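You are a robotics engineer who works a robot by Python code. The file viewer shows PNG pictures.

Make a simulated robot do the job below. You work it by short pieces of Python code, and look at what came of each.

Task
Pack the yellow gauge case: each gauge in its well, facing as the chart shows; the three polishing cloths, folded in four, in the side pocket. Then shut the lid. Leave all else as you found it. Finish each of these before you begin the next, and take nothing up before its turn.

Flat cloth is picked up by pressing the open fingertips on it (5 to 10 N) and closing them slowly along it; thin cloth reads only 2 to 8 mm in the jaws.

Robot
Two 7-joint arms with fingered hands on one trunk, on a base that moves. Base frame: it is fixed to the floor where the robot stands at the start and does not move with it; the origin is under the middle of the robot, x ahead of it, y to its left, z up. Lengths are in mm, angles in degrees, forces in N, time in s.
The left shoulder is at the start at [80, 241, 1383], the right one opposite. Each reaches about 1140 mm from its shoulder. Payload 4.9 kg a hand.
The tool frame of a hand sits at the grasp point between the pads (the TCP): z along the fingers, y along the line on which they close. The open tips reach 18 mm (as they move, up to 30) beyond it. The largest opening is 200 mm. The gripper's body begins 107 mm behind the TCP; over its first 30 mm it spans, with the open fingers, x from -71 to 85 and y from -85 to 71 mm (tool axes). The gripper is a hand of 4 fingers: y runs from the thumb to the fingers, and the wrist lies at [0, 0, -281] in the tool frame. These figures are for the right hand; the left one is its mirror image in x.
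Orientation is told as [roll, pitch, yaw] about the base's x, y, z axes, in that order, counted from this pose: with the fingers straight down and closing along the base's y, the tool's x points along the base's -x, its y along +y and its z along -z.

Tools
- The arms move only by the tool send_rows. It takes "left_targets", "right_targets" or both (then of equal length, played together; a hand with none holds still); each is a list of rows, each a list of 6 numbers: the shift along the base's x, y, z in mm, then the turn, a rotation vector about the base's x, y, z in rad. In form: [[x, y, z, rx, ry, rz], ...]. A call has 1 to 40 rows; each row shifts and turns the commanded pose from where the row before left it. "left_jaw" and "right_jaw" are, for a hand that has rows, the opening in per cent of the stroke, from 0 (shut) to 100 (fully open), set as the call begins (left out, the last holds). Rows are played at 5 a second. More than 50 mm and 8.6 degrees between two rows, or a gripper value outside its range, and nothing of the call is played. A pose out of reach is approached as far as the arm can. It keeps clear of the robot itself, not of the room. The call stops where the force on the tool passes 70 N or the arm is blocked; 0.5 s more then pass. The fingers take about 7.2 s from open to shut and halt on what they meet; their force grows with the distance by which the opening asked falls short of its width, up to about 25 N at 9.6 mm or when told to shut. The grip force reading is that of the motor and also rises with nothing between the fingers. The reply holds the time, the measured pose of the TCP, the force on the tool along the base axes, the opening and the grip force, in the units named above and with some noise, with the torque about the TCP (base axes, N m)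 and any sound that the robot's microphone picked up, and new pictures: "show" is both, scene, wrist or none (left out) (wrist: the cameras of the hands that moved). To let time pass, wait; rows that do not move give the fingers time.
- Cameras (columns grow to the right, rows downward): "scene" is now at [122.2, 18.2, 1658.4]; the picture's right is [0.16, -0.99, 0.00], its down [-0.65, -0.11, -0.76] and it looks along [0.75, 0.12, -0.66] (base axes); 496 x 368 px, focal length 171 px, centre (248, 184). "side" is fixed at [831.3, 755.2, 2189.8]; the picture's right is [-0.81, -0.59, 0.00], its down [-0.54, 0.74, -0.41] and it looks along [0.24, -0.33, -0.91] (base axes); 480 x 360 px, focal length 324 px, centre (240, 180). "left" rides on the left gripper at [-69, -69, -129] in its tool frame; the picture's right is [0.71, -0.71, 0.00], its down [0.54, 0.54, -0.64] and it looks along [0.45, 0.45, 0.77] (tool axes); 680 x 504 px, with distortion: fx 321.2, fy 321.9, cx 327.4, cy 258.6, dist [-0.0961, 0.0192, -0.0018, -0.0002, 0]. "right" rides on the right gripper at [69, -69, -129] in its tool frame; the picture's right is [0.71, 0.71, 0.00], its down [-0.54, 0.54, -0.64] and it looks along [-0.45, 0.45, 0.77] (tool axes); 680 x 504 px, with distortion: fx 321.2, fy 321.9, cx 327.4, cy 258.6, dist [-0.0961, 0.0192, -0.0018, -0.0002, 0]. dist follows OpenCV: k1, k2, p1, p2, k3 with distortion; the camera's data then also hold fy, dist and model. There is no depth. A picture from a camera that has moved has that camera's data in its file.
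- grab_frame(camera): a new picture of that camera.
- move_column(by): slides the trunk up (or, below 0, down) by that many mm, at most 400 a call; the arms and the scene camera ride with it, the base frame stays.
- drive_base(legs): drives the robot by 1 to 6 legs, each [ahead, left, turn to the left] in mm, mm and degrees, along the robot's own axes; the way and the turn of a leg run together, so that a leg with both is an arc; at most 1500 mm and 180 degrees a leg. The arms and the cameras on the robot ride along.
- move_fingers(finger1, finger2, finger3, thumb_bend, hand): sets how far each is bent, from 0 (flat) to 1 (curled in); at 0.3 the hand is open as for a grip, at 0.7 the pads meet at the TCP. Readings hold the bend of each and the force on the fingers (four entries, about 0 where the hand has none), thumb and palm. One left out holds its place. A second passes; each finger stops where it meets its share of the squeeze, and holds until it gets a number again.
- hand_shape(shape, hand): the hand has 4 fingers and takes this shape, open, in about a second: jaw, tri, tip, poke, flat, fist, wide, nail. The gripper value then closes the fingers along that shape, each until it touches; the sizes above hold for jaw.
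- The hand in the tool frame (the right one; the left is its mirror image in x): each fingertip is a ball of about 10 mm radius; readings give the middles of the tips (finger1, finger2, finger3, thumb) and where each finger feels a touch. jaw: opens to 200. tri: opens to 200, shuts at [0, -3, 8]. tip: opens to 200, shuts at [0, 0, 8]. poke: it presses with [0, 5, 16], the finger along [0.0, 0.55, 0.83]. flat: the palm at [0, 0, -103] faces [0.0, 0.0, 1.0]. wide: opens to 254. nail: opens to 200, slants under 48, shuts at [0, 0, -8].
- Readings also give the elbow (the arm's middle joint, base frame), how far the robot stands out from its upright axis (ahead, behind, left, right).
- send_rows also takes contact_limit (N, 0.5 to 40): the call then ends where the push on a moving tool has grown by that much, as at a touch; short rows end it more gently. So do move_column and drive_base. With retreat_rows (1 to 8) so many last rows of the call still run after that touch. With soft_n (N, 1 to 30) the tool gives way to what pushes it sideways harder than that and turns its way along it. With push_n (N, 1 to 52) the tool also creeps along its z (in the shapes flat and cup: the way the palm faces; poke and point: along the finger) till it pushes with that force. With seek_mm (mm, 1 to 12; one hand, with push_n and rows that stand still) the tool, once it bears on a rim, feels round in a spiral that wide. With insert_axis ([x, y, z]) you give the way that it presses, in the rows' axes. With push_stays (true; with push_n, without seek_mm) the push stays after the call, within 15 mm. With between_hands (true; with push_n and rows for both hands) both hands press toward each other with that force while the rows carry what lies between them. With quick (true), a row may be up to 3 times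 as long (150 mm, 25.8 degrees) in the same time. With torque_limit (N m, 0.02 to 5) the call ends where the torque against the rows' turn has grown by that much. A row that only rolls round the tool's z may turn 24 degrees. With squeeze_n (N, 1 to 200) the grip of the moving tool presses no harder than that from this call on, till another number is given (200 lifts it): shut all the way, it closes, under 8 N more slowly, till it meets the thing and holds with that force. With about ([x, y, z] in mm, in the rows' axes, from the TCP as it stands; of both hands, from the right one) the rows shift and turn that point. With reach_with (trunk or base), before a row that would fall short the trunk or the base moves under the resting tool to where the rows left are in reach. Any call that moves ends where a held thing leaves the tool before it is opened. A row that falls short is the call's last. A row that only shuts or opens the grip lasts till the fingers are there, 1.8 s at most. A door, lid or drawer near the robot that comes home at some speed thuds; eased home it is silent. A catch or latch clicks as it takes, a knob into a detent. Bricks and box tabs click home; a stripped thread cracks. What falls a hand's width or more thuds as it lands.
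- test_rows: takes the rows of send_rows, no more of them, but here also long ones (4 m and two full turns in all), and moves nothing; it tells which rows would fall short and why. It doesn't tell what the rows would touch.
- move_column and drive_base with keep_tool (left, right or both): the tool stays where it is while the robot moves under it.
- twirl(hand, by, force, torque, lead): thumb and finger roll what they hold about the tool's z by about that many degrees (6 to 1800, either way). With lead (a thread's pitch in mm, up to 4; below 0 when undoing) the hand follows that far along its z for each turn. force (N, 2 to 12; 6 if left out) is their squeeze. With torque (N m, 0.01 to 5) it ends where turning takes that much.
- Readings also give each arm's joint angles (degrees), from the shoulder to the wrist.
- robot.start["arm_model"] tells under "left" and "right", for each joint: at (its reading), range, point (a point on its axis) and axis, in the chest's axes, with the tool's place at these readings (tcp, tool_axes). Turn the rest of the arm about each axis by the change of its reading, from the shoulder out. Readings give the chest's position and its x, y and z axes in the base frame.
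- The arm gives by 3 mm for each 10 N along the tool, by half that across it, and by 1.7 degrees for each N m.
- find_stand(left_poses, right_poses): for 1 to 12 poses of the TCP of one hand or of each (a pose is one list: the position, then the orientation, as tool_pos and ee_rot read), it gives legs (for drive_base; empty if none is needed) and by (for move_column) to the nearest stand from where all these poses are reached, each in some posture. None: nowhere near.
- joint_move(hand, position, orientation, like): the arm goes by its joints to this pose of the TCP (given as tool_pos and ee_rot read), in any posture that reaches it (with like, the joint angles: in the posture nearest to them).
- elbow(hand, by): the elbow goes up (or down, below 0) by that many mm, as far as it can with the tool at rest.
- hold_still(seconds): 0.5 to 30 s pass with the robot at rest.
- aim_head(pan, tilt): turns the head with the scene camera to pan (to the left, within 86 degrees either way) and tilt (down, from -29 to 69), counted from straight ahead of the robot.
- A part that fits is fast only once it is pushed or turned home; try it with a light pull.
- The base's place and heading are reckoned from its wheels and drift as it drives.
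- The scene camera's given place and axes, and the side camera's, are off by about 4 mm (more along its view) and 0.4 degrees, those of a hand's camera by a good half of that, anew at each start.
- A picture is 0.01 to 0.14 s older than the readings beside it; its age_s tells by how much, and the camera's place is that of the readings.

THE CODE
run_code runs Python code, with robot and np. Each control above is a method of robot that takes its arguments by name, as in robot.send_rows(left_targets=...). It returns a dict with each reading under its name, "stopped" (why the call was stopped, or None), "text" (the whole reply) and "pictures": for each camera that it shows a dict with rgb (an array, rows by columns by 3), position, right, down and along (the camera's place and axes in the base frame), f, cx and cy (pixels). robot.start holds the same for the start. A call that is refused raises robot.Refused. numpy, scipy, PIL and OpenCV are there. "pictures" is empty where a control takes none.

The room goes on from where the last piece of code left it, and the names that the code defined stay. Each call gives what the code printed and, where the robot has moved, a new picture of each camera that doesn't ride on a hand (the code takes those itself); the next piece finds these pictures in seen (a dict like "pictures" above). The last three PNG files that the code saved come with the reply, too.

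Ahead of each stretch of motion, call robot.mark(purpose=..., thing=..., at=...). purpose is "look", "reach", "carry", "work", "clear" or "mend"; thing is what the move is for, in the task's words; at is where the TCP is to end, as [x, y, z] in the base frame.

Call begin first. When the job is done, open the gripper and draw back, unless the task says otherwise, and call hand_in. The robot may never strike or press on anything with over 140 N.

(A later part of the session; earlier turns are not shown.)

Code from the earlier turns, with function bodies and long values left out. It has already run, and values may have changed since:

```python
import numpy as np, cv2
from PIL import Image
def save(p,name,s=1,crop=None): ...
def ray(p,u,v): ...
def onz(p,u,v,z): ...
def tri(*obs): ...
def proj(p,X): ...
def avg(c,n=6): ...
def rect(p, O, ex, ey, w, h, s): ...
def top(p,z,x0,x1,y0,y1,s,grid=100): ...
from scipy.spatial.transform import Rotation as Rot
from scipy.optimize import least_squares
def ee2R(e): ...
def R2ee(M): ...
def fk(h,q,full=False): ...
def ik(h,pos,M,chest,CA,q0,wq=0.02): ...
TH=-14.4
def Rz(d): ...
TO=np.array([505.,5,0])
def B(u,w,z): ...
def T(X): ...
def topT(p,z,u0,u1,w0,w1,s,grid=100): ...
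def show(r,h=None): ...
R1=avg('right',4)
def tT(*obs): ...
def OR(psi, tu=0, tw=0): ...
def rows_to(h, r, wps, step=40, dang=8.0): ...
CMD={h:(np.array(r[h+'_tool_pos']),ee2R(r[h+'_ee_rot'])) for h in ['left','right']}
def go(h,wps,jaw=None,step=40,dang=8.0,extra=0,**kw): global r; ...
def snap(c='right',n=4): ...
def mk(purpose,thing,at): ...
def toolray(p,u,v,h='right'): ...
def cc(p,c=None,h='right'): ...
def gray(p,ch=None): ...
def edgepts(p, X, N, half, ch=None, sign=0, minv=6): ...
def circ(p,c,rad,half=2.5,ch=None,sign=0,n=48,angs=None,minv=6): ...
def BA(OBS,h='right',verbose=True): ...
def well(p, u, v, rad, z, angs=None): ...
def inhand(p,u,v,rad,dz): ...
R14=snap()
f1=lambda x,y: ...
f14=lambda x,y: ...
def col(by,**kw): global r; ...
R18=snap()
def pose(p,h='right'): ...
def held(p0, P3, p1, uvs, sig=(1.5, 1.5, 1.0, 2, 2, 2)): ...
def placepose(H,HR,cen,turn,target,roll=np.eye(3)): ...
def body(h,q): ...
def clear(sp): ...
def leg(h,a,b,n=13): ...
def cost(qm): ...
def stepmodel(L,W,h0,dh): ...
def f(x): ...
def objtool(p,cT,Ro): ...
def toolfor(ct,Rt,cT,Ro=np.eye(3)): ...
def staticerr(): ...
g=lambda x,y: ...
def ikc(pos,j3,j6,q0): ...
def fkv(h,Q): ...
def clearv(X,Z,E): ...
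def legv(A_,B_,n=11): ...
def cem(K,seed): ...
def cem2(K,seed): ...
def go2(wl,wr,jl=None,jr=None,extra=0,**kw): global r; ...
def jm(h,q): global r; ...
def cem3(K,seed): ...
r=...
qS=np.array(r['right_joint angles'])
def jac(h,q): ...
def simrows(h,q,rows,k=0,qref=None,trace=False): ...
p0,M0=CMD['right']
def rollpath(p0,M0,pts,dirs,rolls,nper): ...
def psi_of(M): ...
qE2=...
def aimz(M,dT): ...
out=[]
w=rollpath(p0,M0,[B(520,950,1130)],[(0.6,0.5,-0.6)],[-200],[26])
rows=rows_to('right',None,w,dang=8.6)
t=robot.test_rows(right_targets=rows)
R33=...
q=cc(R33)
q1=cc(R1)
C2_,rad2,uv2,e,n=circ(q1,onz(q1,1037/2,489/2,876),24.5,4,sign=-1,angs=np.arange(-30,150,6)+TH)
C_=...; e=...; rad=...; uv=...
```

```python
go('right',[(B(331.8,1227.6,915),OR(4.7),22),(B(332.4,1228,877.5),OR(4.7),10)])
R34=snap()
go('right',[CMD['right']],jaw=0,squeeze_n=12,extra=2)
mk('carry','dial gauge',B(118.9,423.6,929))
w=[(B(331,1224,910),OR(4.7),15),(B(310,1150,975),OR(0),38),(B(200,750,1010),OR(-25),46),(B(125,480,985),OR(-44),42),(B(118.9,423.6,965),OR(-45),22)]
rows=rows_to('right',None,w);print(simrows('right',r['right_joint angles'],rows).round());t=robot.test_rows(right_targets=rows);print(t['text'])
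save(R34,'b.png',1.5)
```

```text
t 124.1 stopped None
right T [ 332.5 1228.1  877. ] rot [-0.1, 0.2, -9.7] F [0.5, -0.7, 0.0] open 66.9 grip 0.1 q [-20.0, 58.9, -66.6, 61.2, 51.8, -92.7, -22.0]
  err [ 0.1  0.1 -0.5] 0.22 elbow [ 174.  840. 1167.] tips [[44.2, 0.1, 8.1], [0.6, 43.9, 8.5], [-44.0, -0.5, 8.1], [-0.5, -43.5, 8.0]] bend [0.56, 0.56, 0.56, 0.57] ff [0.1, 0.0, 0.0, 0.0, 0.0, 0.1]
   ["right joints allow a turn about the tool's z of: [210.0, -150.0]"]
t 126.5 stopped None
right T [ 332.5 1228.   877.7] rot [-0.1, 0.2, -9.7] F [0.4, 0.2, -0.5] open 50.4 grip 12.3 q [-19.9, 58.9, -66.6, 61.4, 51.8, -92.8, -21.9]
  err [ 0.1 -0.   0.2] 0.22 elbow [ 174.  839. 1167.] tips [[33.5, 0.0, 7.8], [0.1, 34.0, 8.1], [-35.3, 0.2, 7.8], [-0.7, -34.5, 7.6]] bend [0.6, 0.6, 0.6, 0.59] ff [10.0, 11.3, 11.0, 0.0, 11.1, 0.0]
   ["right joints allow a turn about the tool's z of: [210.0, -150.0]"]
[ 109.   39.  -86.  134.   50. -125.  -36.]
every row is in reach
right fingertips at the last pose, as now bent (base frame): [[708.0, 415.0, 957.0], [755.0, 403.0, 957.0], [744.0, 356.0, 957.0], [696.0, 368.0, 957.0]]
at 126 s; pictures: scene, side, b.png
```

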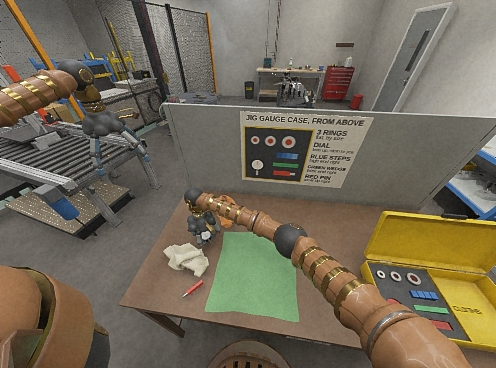

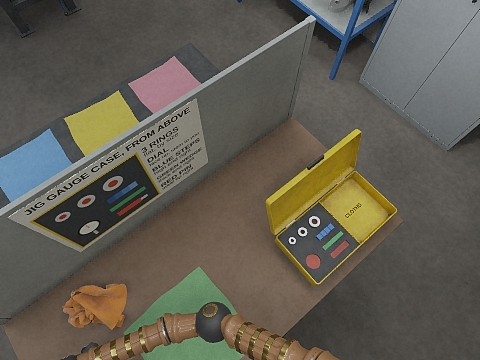

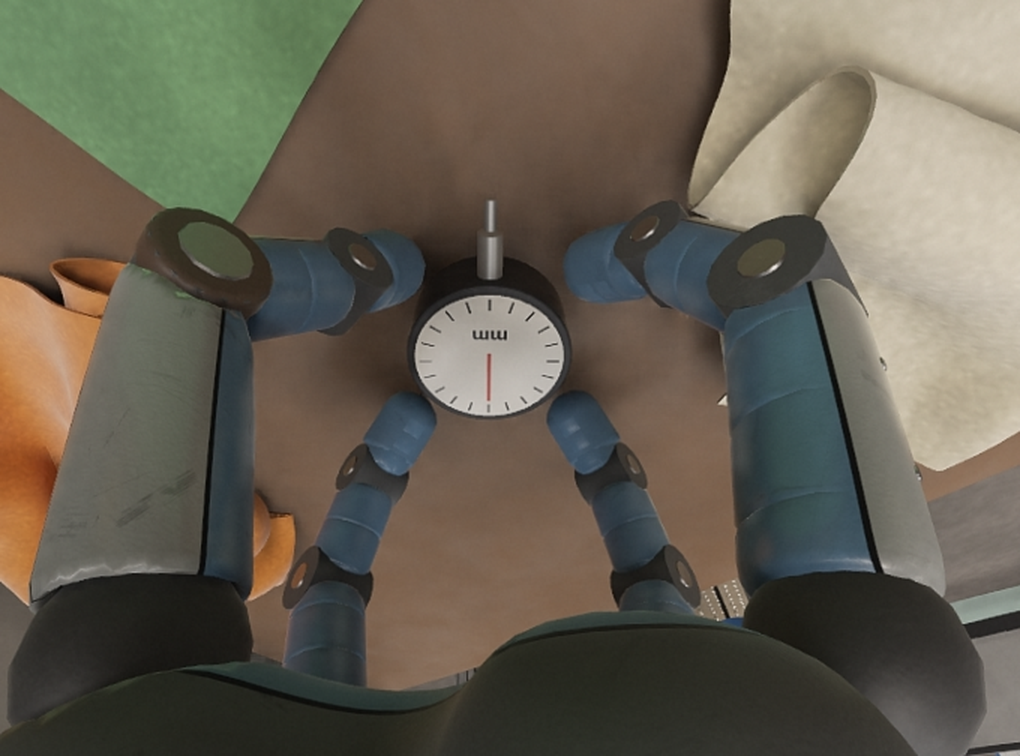

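```python
go('right',w,extra=1)
R35=snap();save(R35,'a.png',2)
```

```text
t 133.0 stopped None
right T [118.8 423.6 964.5] rot [0.0, 0.2, -59.3] F [1.4, -1.0, 0.5] open 50.6 grip 11.5 q [104.1, 77.7, -105.6, 133.6, 70.5, -87.4, -14.5]
  err [-0.1  0.  -0.5] 0.22 elbow [-258.  246. 1278.] tips [[33.5, 0.0, 7.8], [0.1, 34.0, 8.1], [-34.9, -0.8, 8.0], [-0.7, -34.5, 7.6]] bend [0.6, 0.6, 0.6, 0.59] ff [10.7, 11.4, 11.8, 0.0, 11.8, 0.0]
   ["right joints allow a turn about the tool's z of: [190.0, -160.0]"]
at 133 s; pictures: scene, side, a.png
```

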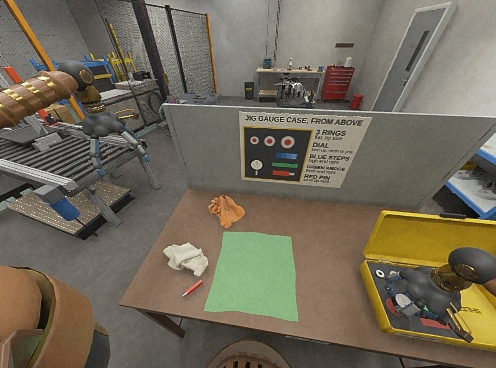

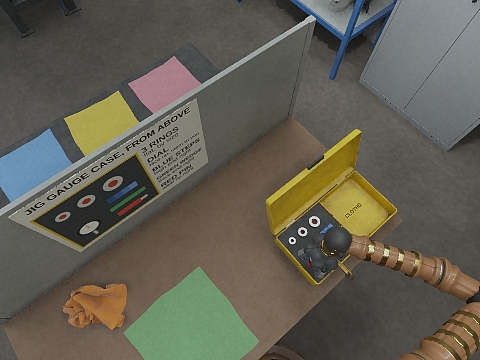

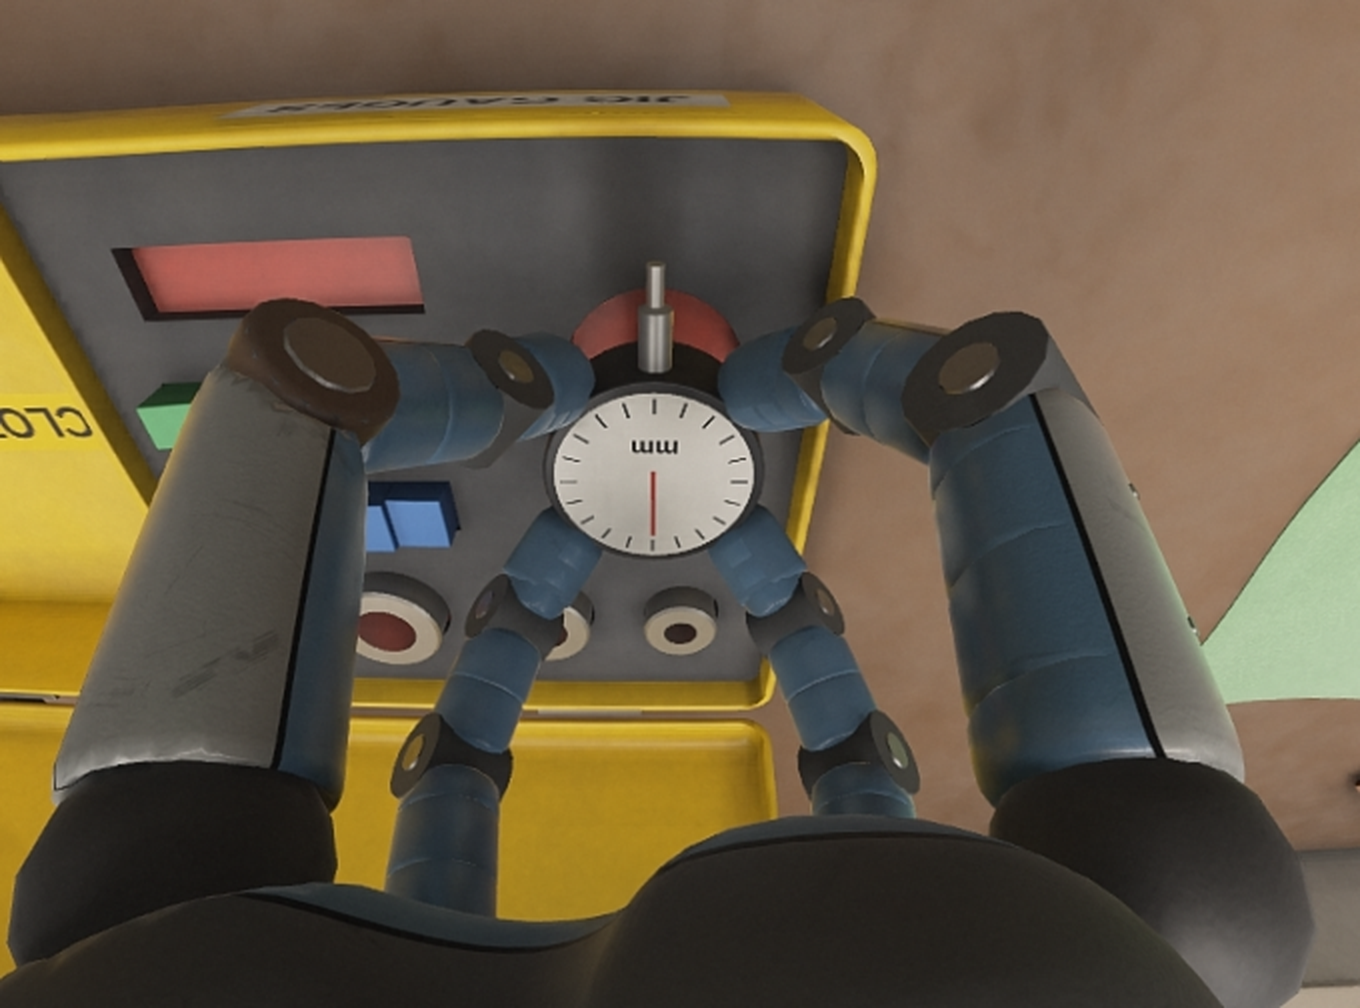

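```python
q=cc(R35)
c,rad,uv,e,n=well(R35,656,362,28.6,908,list(np.arange(118,165,3))+list(np.arange(196,243,3)));print('dw',T(c).round(1),rad,e,n)
print('pin well',[T(onz(q,u/2,v/2,908)).round(1) for u,v in [(410,236),(425,314),(110,248),(144,321)]])
C_,rad,uv,e,n=circ(q,onz(q,680/2,633/2,920),7,3,sign=1);print('small',T(C_).round(1))
inhand(R34,653,474,25,875.7-877.0);off=inhand(R35,653,474,25,875.7-877.7)
```

```text
Traceback (most recent call last):
  File "code64", line 3, in <module>
    c,rad,uv,e,n=well(R35,656,362,28.6,908,list(np.arange(118,165,3))+list(np.arange(196,243,3)));print('dw',T(c).round(1),rad,e,n)
                 ~~~~^^^^^^^^^^^^^^^^^^^^^^^^^^^^^^^^^^^^^^^^^^^^^^^^^^^^^^^^^^^^^^^^^^^^^^^^^^^^
  File "code18", line 16, in well
    f=least_squares(lambda k:np.linalg.norm(X[:,:2]-k[:2],axis=1)-k[2],[c[0],c[1],rad],loss='cauchy',f_scale=0.3)
  File "code18", line 16, in <lambda>
    f=least_squares(lambda k:np.linalg.norm(X[:,:2]-k[:2],axis=1)-k[2],[c[0],c[1],rad],loss='cauchy',f_scale=0.3)
                                            ~^^^^^^
IndexError: too many indices for array: array is 1-dimensional, but 2 were indexed
at 133 s; pictures: none, as the robot has not moved
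```

```python
u,v=proj(q,B(118.9,423.6,908))*2;print(u,v)
c,rad,uv,e,n=well(R35,u,v,28.6,908,list(np.arange(112,165,3))+list(np.arange(196,250,3)));print('dw',T(c).round(1),rad,e,n)
print('pin well',[T(onz(q,u/2,v/2,908)).round(1) for u,v in [(410,236),(425,314),(110,248),(144,321)]])
C_,rad,uv,e,n=circ(q,onz(q,680/2,633/2,920),7,3,sign=1);print('small',T(C_).round(1))
inhand(R34,653,474,25,875.7-877.0);off=inhand(R35,653,474,25,875.7-877.7)
```

```text
654.1353359010664 380.57137902091324
dw [116.9 423.6 908. ] 28.074181233213444 0.058470781528962235 36
pin well [array([ 73.1, 354.9, 908. ]), array([ 96.1, 354.5, 908. ]), array([ 73. , 263.4, 908. ]), array([ 95.7, 263.1, 908. ])]
small [228.5 434.7 920. ]
in hand [326.45 234.46] 26.58 [-2.63 -3.29 -1.3 ]
in hand [326.9  238.02] 24.99 [-1.98 -0.36 -2.  ]
at 133 s; pictures: none, as the robot has not moved
```

```python
for z in [872,873,874,875,876]:
    o=[]
    for p,u,v in [(R33,661,355),(R34,652,474)]:
        q=cc(p);C_,rad,uv,e,n=circ(q,onz(q,u/2,v/2,z),25,1.2,sign=-1);o.append((T(C_).round(1)[:2],round(rad,2)))
    print(z,o);inhand(R35,653,474,25,z-877.7)
```

```text
872 [(array([ 333.7, 1229.2]), np.float64(25.44)), (array([ 334.2, 1229.7]), np.float64(25.61))]
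in hand [327.01 238.05] 25.64 [ 0.74 -0.28 -5.7 ]
873 [(array([ 333.4, 1228.7]), np.float64(25.31)), (array([ 333.7, 1229.1]), np.float64(25.43))]
in hand [327.01 238.05] 25.45 [ 0.01 -0.29 -4.7 ]
874 [(array([ 333.1, 1228.4]), np.float64(25.22)), (array([ 331.7, 1226.6]), np.float64(25.57))]
in hand [326.91 238.01] 25.27 [-0.74 -0.35 -3.7 ]
875 [(array([ 332.8, 1228. ]), np.float64(25.13)), (array([ 331.3, 1226. ]), np.float64(25.49))]
in hand [326.85 238.  ] 25.09 [-1.48 -0.38 -2.7 ]
876 [(array([ 332.4, 1227.5]), np.float64(25.04)), (array([ 330.8, 1225.6]), np.float64(25.41))]
in hand [326.9  238.02] 24.95 [-2.2  -0.36 -1.7 ]
at 133 s; pictures: none, as the robot has not moved
```

```python
go('right',[(B(118.2,424,942),OR(-45),12),(B(118.2,424,928),OR(-45),3.5)],contact_limit=5)
R36=snap();save(R36,'b.png',3,(170,60,500,330))
if not r['stopped'] and r['right_ft_force'][2]<3.5:
    mk('clear','dial gauge',B(118,424,965))
    go('right',[CMD['right']],jaw=32)
    R37=snap();save(R37,'a.png',3,(170,60,500,330))
```

```text
t 135.2 stopped None
right T [118.4 424.4 928. ] rot [0.0, 0.2, -59.3] F [0.1, -0.7, -0.1] open 50.6 grip 11.6 q [102.8, 79.1, -111.4, 131.8, 67.6, -81.8, -13.5]
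  err [0.2 0.4 0. ] 0.22 elbow [-250.  243. 1284.] tips [[33.5, 0.0, 7.8], [0.1, 34.0, 8.1], [-34.9, -0.8, 8.0], [-0.7, -34.5, 7.6]] bend [0.6, 0.6, 0.6, 0.59] ff [10.6, 11.5, 11.8, 0.1, 11.8, 0.0]
   ["right joints allow a turn about the tool's z of: [190.0, -180.0]"]
t 136.5 stopped None
right T [118.4 424.4 928.2] rot [0.0, 0.2, -59.3] F [-0.4, -0.7, 1.2] open 63.0 grip 0.1 q [102.8, 79.1, -111.3, 131.7, 67.6, -81.8, -13.6]
  err [0.2 0.4 0.2] 0.22 elbow [-250.  243. 1284.] tips [[41.4, -0.1, 7.5], [0.5, 42.2, 8.3], [-42.0, -1.1, 7.9], [0.0, -41.1, 7.4]] bend [0.57, 0.57, 0.57, 0.57] ff [0.0, 0.0, 0.0, 0.0, 0.1, 0.0]
   ["right joints allow a turn about the tool's z of: [190.0, -180.0]"]
at 137 s; pictures: scene, side, b.png, a.png
```

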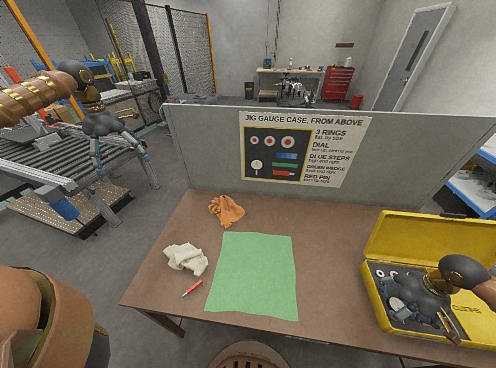

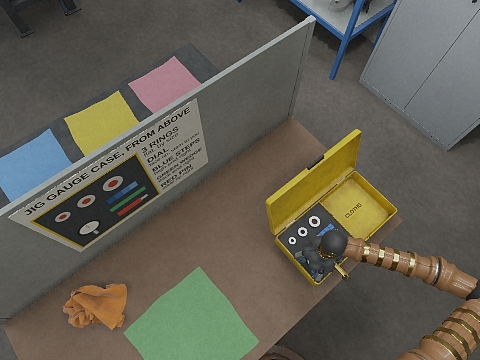

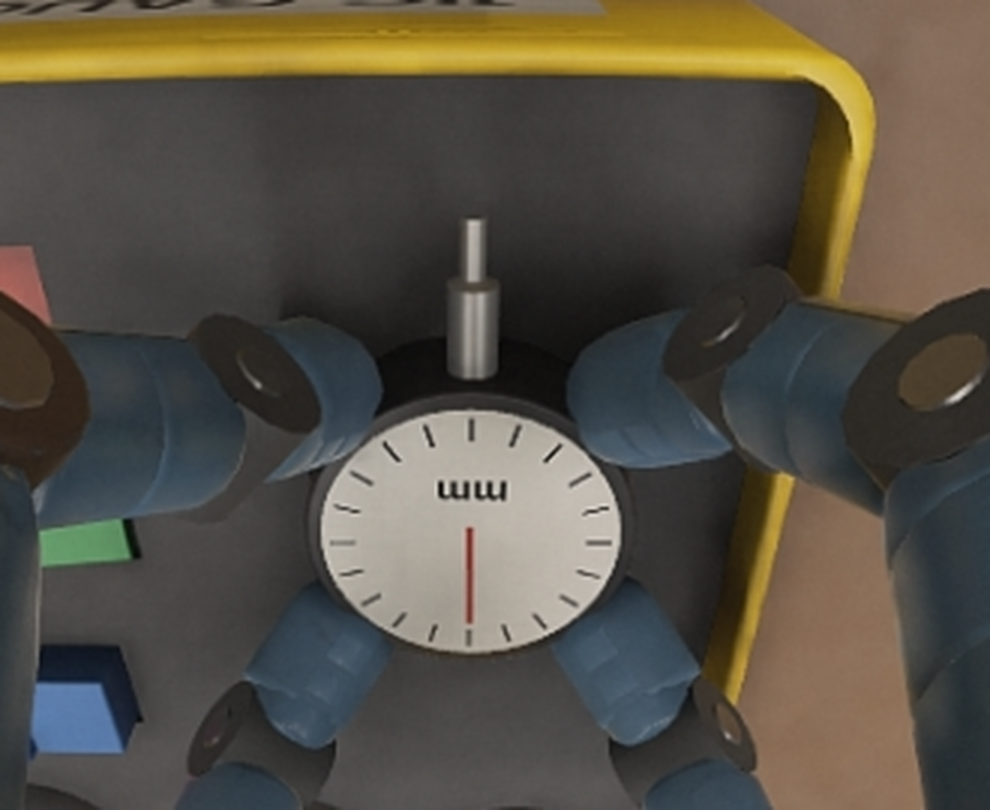

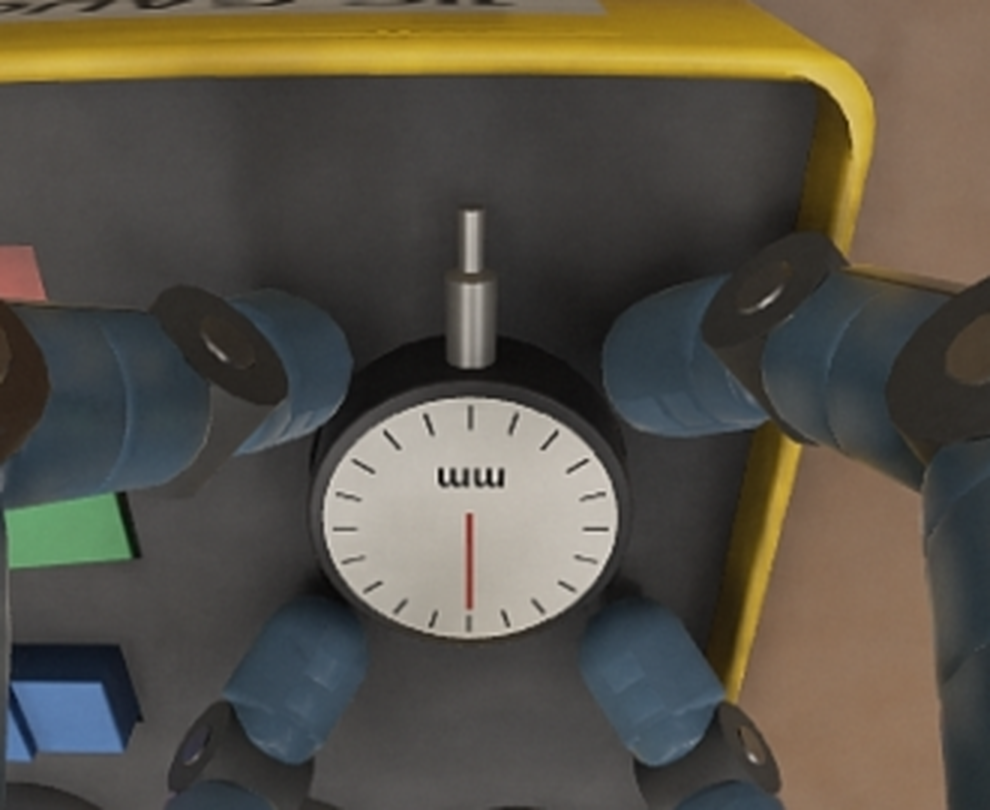

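```python
go('right',[(B(118,426,955),OR(-45),14),(B(125,480,1000),OR(-40),35),(B(160,700,1020),OR(10),45)])
mk('reach','red pin gauge',B(92,1198,870))
r=robot.hand_shape(shape='tip',hand='right');print(r['right_fingertips'],r['right_bend'])
w=[(B(150,980,1000),OR(90),40),(B(92,1198,945),OR(140),36)]
rows=rows_to('right',None,w);print(simrows('right',r['right_joint angles'],rows).round());t=robot.test_rows(right_targets=rows);print(t['text'])
if t['text'].startswith('every'):
    go('right',w,jaw=18)
    R38=snap();save(R38,'a.png',2)
```

```text
t 140.0 stopped None
right T [ 161.8  701.4 1019.6] rot [-0.2, 0.1, -4.6] F [1.0, -0.3, 1.0] open 63.4 grip 0.1 q [62.4, 81.7, -101.2, 143.3, 75.9, -90.2, -19.1]
  err [ 1.8  1.4 -0.4] 0.3 elbow [  51.  300. 1311.] tips [[41.1, 0.0, 7.8], [0.5, 42.2, 8.3], [-41.3, -0.5, 9.2], [0.0, -41.1, 7.4]] bend [0.57, 0.57, 0.57, 0.57] ff [0.0, 0.0, 0.1, 0.1, 0.0, 0.0]
   ["right joints allow a turn about the tool's z of: [200.0, -150.0]"]
[[135.9, -0.2, -5.7], [0.0, 107.5, 8.5], [-137.4, -0.1, -6.2], [0.4, -108.0, 9.3]] [0.12, 0.31, 0.11, 0.32]
[ -14.   80. -101.  101.   78.  -81. -113.]
every row is in reach
right fingertips at the last pose, as now bent (base frame): [[973.0, 1030.0, 952.0], [803.0, 1079.0, 936.0], [810.0, 1257.0, 954.0], [980.0, 1206.0, 937.0]]
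t 145.7 stopped None
right T [  91.7 1198.9  944.5] rot [0.0, 0.0, 125.5] F [1.1, -0.1, -0.9] open 35.8 grip 0.0 q [-13.8, 79.9, -101.0, 102.3, 77.3, -81.5, -112.9]
  err [-0.3  0.9 -0.5] 0.1 elbow [ 235.  813. 1297.] tips [[144.9, -0.7, -13.3], [-0.1, 27.9, 7.8], [-144.1, 0.1, -11.8], [0.3, -28.1, 8.1]] bend [0.0, 0.63, 0.0, 0.63] ff [0.0, 0.0, 0.0, 0.0, 0.1, 0.1]
   ["right joints allow a turn about the tool's z of: [300.0, -60.0]"]
at 146 s; pictures: scene, side, a.png
```

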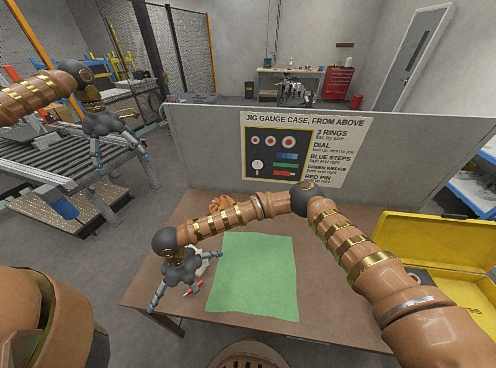

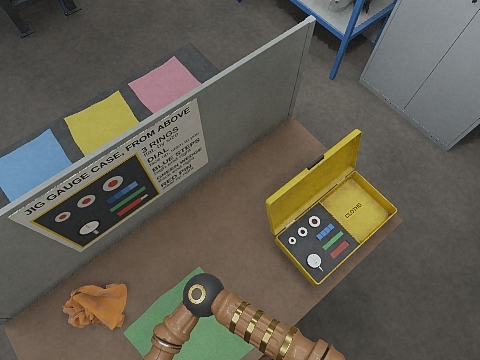

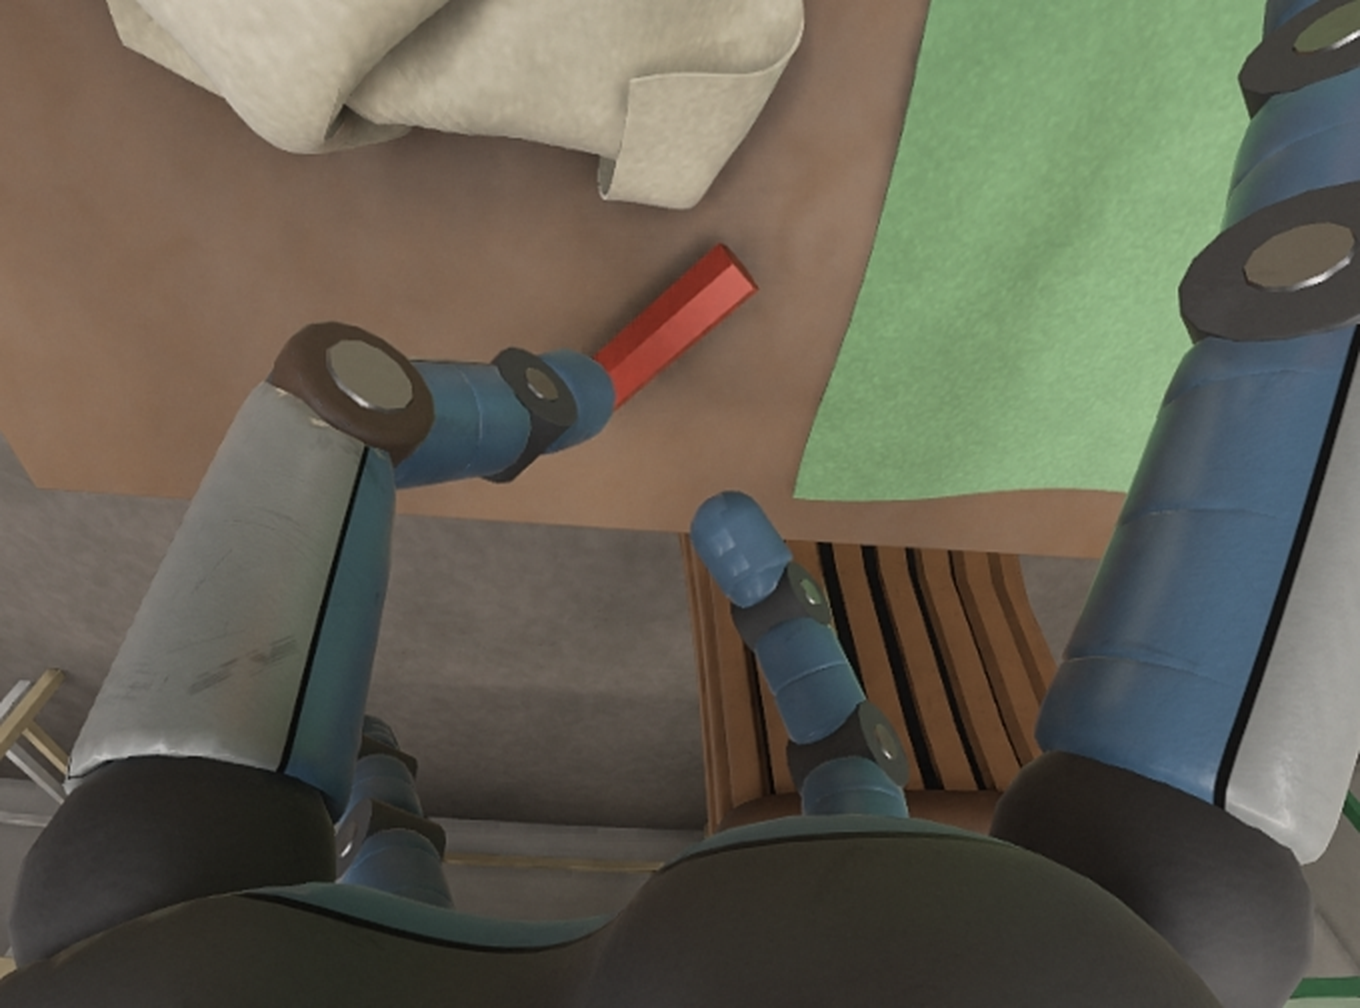

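```python
def crop(p,box,s): return np.array(Image.fromarray(p['rgb'][box[1]:box[3],box[0]:box[2]]).resize(((box[2]-box[0])*s,(box[3]-box[1])*s),Image.BICUBIC))
Image.fromarray(np.hstack([crop(R38,(290,110,390,210),7),crop(R14,(580,275,650,345),10)])).save('a.png')
```

```text
at 146 s; pictures: a.png
```

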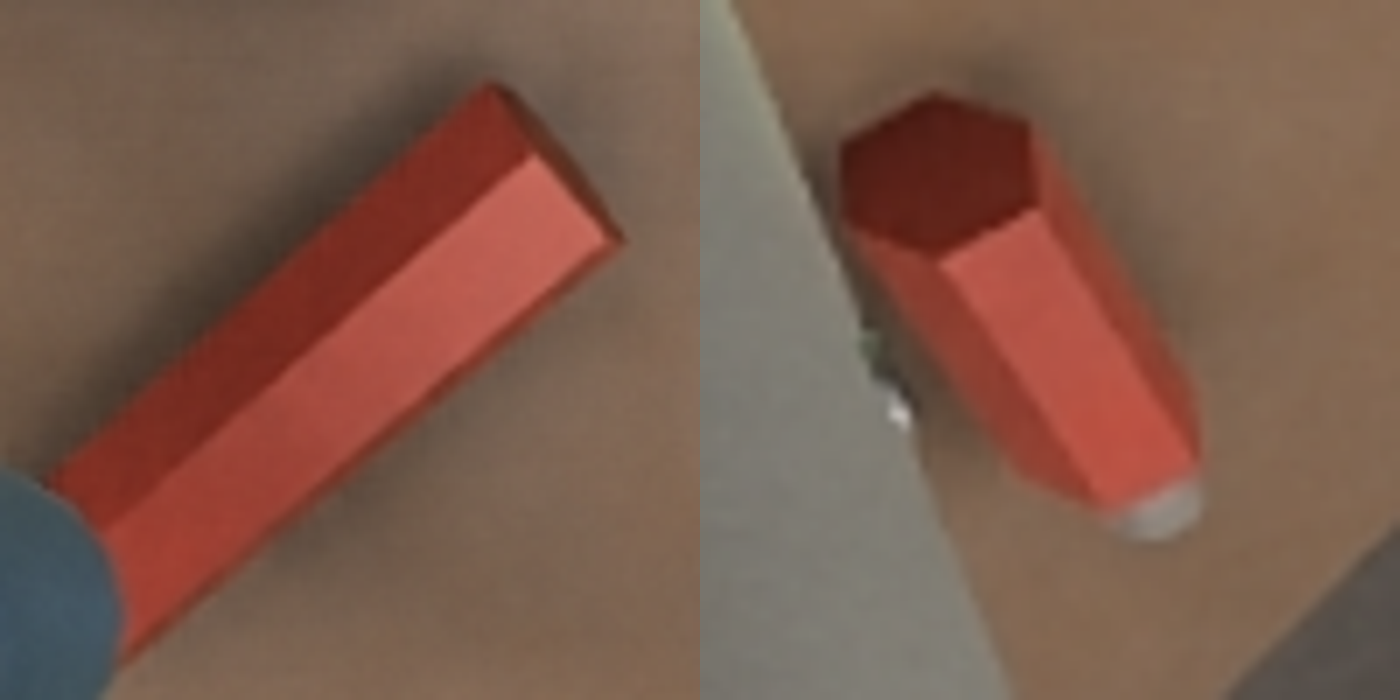

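```python
ga=lambda x,y:np.array([290+x/7,110+y/7]);gb=lambda x,y:np.array([580+(x-700)/10,275+y/10])
def pinpt(x,k,s):
    u0,w0,ang,Rr,L,zt=x;a=np.radians(ang);ax=np.array([np.cos(a),np.sin(a),0]);sd_=np.array([np.sin(a),-np.cos(a),0])
    t=np.radians(60*k);return B(*(np.array([u0,w0,zt+Rr*0.866])+ax*s*L+Rr*(np.cos(t)*sd_+np.array([0,0,np.sin(t)]))))
def lined(p,A_,B_,uv):
    a,b=proj(p,A_),proj(p,B_);d=(b-a)/np.linalg.norm(b-a);return d[0]*(uv-a)[1]-d[1]*(uv-a)[0]
def f(x):
    q,q2=cc(R38),cc(R14);res=[]
    for k,pt in [(0,(489,82)),(1,(535,153)),(2,(607,238)),(3,(626,240))]:res+=list(proj(q,pinpt(x,k,0))-ga(*pt))
    for k,pt in [(0,(49,484)),(1,(101,529)),(3,(122,666))]:res.append(lined(q,pinpt(x,k,0.6),pinpt(x,k,0.9),ga(*pt)))
    for k,s_,pt in [(0,0,(843,224)),(1,0,(938,262)),(2,0,(1042,208)),(3,0,(1034,124)),(4,0,(936,90)),(5,0,(839,152)),(1,1,(1106,514)),(2,1,(1201,468)),(0,1,(1020,478))]:res+=list(0.6*(proj(q2,pinpt(x,k,s_))-gb(*pt)))
    return np.array(res)
s=least_squares(f,[118,1175,140,9.5,72,852]);px=s.x;print(px.round(2),s.fun.round(1))
print(T(pinpt(px,0,.55)+pinpt(px,3,.55)-TO*0)/1*0+T((pinpt(px,0,.55)+pinpt(px,3,.55))/2))
```

```text
[ 120.21 1174.16  137.94   10.28   68.82  852.71] [ 0.  -0.3 -0.1  0.  -0.3 -0.3  0.1  0.2 -0.6  0.5  0.   0.3  0.1  0.3
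 -0.2 -0.2  0.1 -0.   0.1  0.   0.2  0.4 -0.5  0.3 -0.1 -0.2  0.1  0.
 -0.1]
[  92.10348154 1199.51527508  861.60455117]
at 146 s; pictures: none, as the robot has not moved
```

```python
MP=OR(138)
go('right',[(B(90.7,1200.3,890),MP,22),(B(90.7,1200.3,870.3),MP,5)],contact_limit=5)
R39=snap();save(R39,'b.png',2)
```

```text
t 149.2 stopped None
right T [  90.3 1201.5  870.2] rot [0.0, 0.0, 123.5] F [0.0, -1.8, 2.5] open 35.8 grip 0.1 q [-15.1, 74.8, -105.4, 97.3, 72.2, -77.2, -112.4]
  err [-0.4  1.2 -0.1] 0.1 elbow [ 222.  820. 1256.] tips [[144.9, -0.7, -13.3], [-0.1, 27.9, 7.8], [-144.1, 0.1, -11.8], [0.3, -28.1, 8.1]] bend [0.0, 0.63, 0.0, 0.63] ff [0.0, 0.0, 0.0, 0.0, 0.0, 0.1]
   ["right joints allow a turn about the tool's z of: [310.0, -60.0]"]
at 149 s; pictures: scene, side, b.png
```

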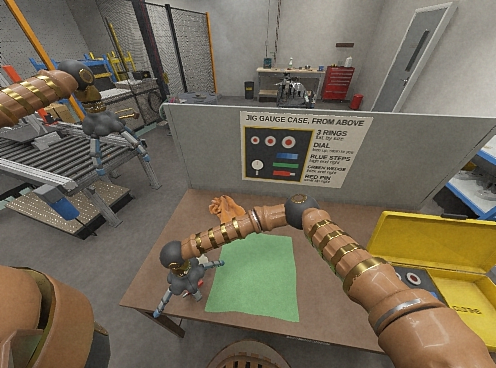

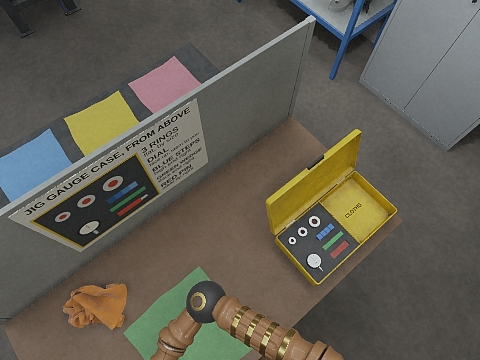

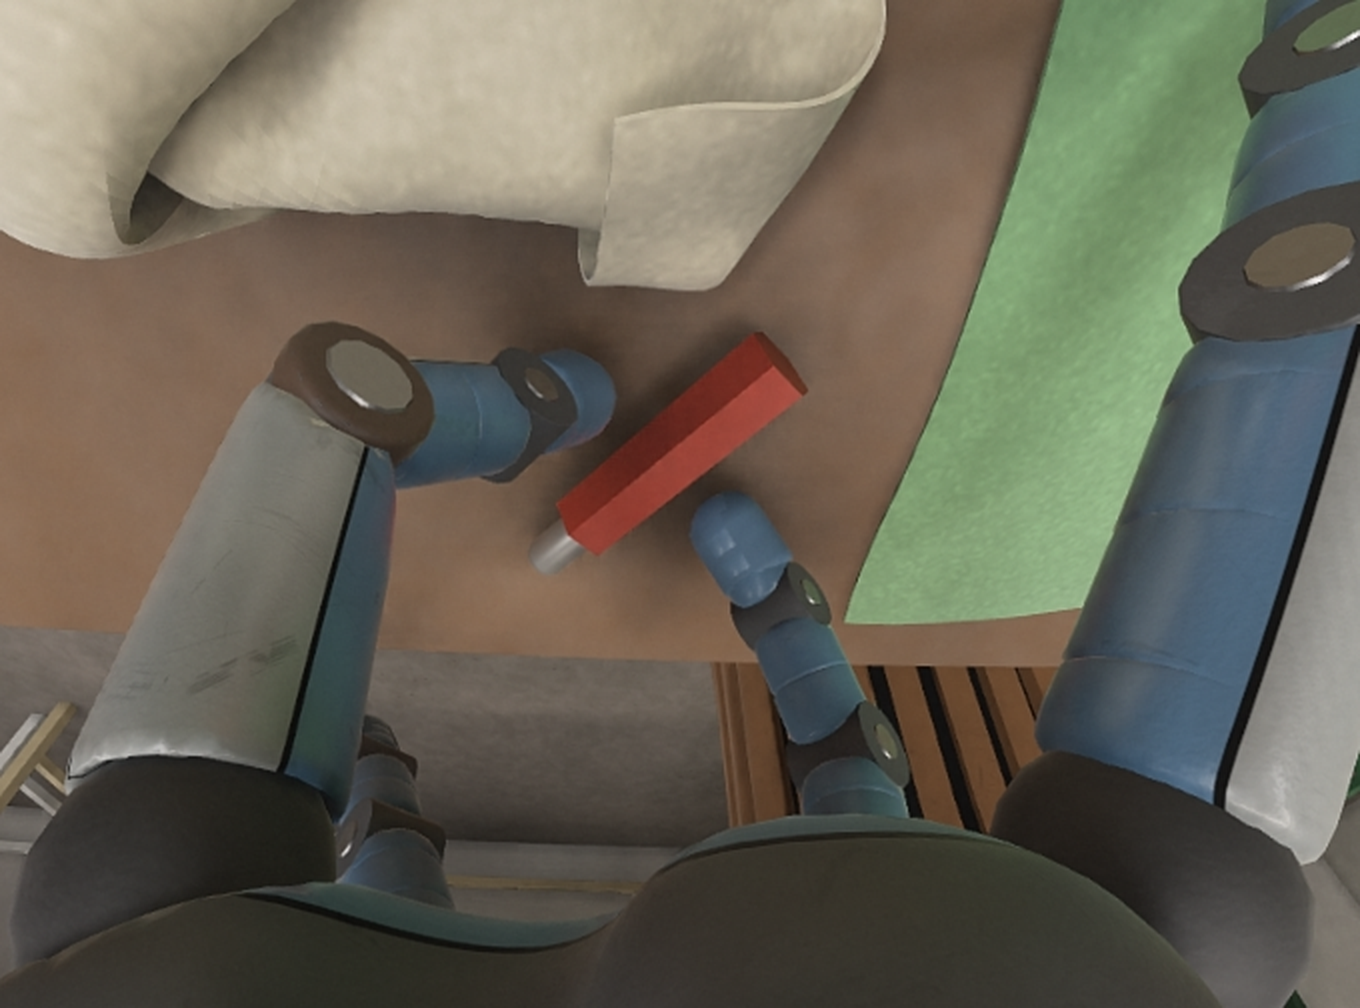

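```python
go('right',[(B(90.7,1200.3,869.2),MP)],jaw=0,squeeze_n=7,extra=7)
R40=snap()
mk('carry','red pin gauge',B(85,314,928))
go('right',[(B(90.7,1200.3,885),MP,6),(B(92,1190,915),MP,15)])
R41=snap();save(R41,'a.png',4,(220,130,440,330));save(R39,'b.png',4,(220,130,440,330))
```

```text
t 151.3 stopped None
right T [  90.6 1201.4  869.3] rot [0.0, 0.0, 123.5] F [0.3, -1.3, 2.0] open 17.0 grip 7.0 q [-15.1, 74.7, -105.4, 97.3, 72.2, -77.2, -112.4]
  err [-0.1  1.1  0.1] 0.1 elbow [ 222.  819. 1256.] tips [[122.5, 0.4, 3.2], [-0.4, 17.6, 7.4], [-129.6, 0.4, -0.1], [-0.2, -16.6, 8.0]] bend [0.21, 0.67, 0.17, 0.67] ff [0.1, 6.1, 0.0, 0.1, 5.9, 0.0]
   ["right joints allow a turn about the tool's z of: [310.0, -60.0]"]
t 152.6 stopped stopped in row 5 (right hand): the held thing left the tool; the commanded pose is now the measured one
right T [  90.4 1196.6  897.8] rot [0.0, 0.0, 123.5] F [2.7, 0.9, -0.7] open 3.0 grip 0.2 q [-14.1, 76.3, -103.7, 100.0, 73.5, -79.2, -111.6]
  err [ -1.6   6.6 -17.2] 0.1 elbow [ 228.  813. 1269.] tips [[143.7, 0.4, -10.9], [-0.2, 12.1, 7.9], [-144.3, -0.7, -10.7], [-0.1, -11.1, 8.2]] bend [0.0, 0.69, 0.0, 0.7] ff [0.0, 0.1, 0.0, 0.1, 0.0, 0.1]
   ["right joints allow a turn about the tool's z of: [310.0, -60.0]", 'stopped in row 5 (right hand): the held thing left the tool; the commanded pose is now the measured one']
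at 153 s; pictures: scene, side, a.png, b.png
```

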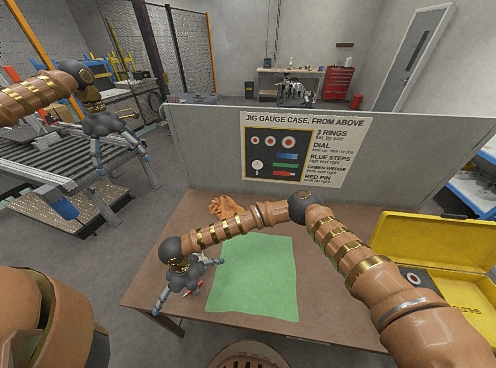

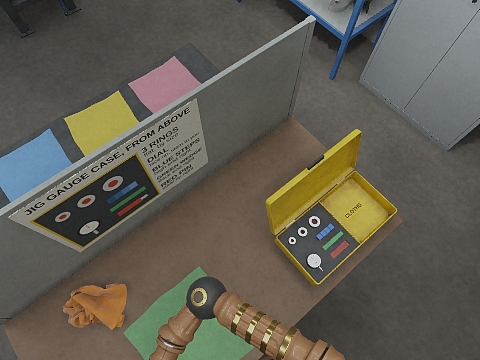

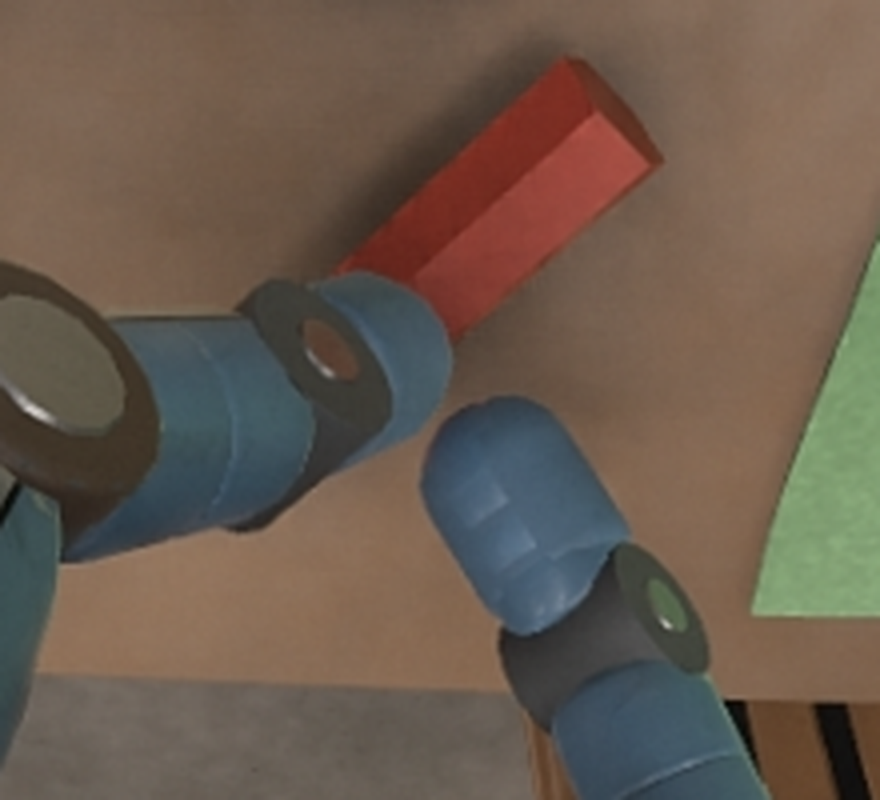

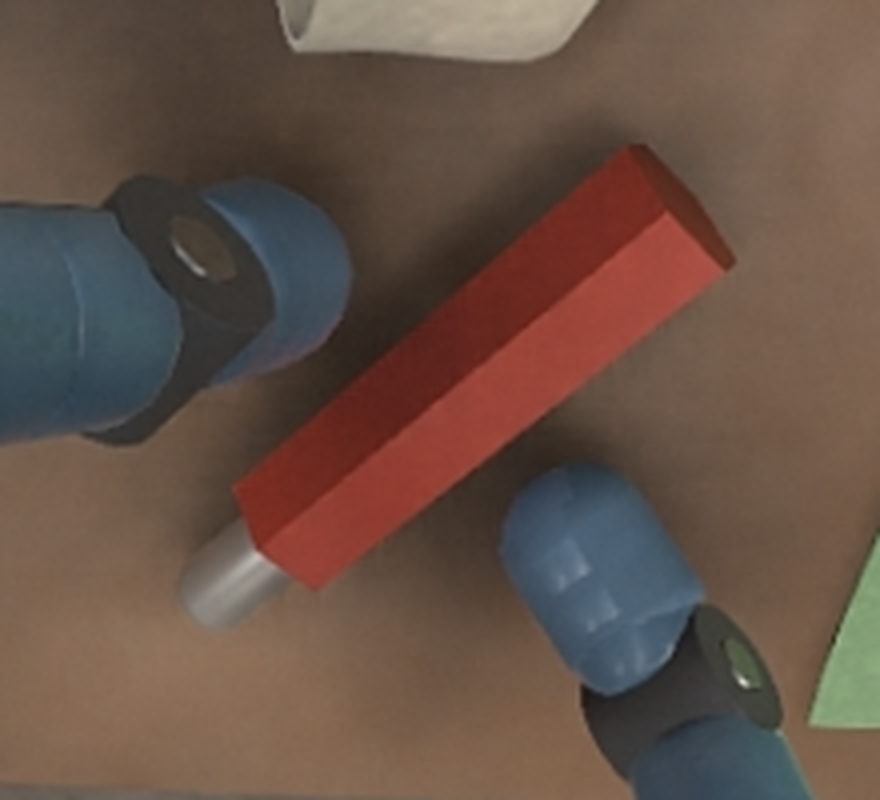

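```python
gc=lambda x,y:np.array([220+x/4,130+y/4])
def fitpin(p,pts,lines,x0,free=(0,1,2)):
    q=cc(p)
    def f(y):
        x=np.array(x0,float);x[list(free)]=y;res=[]
        for k,s_,pt in pts:res+=list(proj(q,pinpt(x,k,s_))-pt)
        for k,pt in lines:res.append(lined(q,pinpt(x,k,0.3),pinpt(x,k,0.9),pt))
        return res
    s=least_squares(f,np.array(x0)[list(free)]);x=np.array(x0,float);x[list(free)]=s.x;print(x.round(2),np.abs(s.fun).max().round(2));return x
fitpin(R39,[(0,0,gc(630,144)),(1,0,gc(666,211)),(2,0,gc(725,269)),(0,1,gc(232,490)),(1,1,gc(258,549)),(2,1,gc(314,591))],[],px,(0,1,2,4))
px2=fitpin(R41,[(0,0,gc(566,57)),(1,0,gc(597,109)),(2,0,gc(651,163)),(3,0,gc(665,160))],[(0,gc(329,277)),(1,gc(413,279))],px)
print(T((pinpt(px2,0,.58)+pinpt(px2,3,.58))/2))
save(R40,'a.png',4,(220,130,440,330))
```

```text
[ 120.52 1174.35  138.07   10.28   69.71  852.71] 0.54
[ 120.42 1174.04  138.4    10.28   68.82  852.71] 0.35
[  90.57468176 1200.54927945  861.60455117]
at 153 s; pictures: a.png
```

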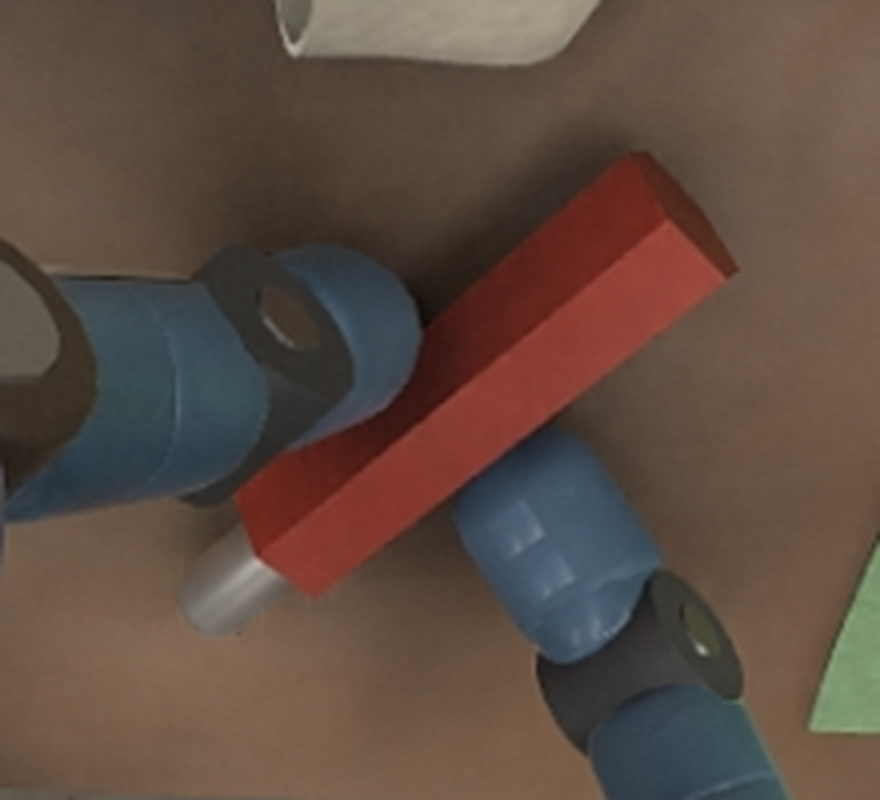

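```python
mk('mend','red pin gauge',B(90.6,1200.6,866))
go('right',[(B(90.7,1199.8,884),MP,4),(B(90.7,1199.8,870),MP,5),(B(90.7,1199.8,862),MP,1.5)],jaw=17,contact_limit=5)
```

```text
t 155.0 stopped stopped in row 10 (right hand): the force on the tool changed by as much as was asked; the commanded pose now lies on the row's line, as far along as the tool got
right T [  91.  1199.8  869.3] rot [0.0, 0.0, 123.5] F [0.9, -0.1, 0.9] open 34.9 grip 0.1 q [-14.8, 74.2, -105.0, 97.5, 71.6, -77.8, -112.5]
  err [0.3 0.  7.3] 0.1 elbow [ 222.  817. 1252.] tips [[145.9, 0.5, -12.7], [-0.1, 26.6, 7.5], [-146.6, 0.1, -13.2], [0.3, -27.4, 8.2]] bend [0.0, 0.63, 0.0, 0.63] ff [0.0, 0.1, 0.0, 0.0, 0.0, 0.1]
   ["right joints allow a turn about the tool's z of: [310.0, -60.0]", "stopped in row 10 (right hand): the force on the tool changed by as much as was asked; the commanded pose now lies on the row's line, as far along as the tool got"]
at 155 s; pictures: scene, side
```

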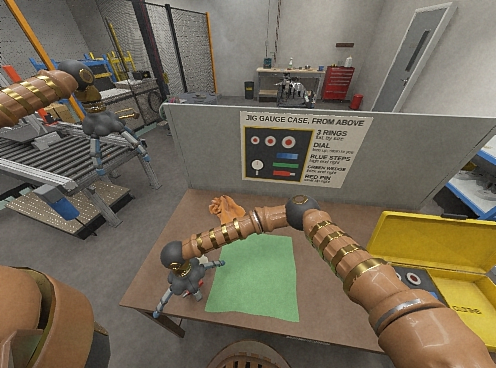

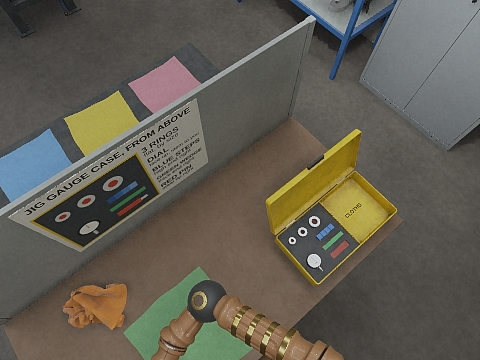

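```python
go('right',[CMD['right']],push_n=4,extra=3)
print([l for l in r['text'].split('\n') if 'touch' in l])
R42=snap();save(R42,'a.png',4,(220,130,440,330))
```

```text
t 156.3 stopped None
right T [  90.9 1199.8  869.1] rot [0.0, 0.0, 123.5] F [0.7, -0.4, 5.5] open 34.2 grip 0.1 q [-14.7, 74.1, -105.0, 97.5, 71.6, -77.7, -112.6]
  err [-0.1 -0.  -0.2] 0.0 elbow [ 222.  817. 1252.] tips [[145.9, 0.5, -12.7], [-0.1, 25.6, 8.3], [-146.6, 0.1, -13.2], [0.3, -27.4, 8.2]] bend [0.0, 0.63, 0.0, 0.63] ff [0.0, 3.8, 0.1, 0.0, 1.3, 0.0]
   ["right joints allow a turn about the tool's z of: [320.0, -60.0]"]
['right_touch: [-, [1.1, 24.1, 18.9], -, [0.3, -27.9, 18.6]]']
at 156 s; pictures: scene, side, a.png
```

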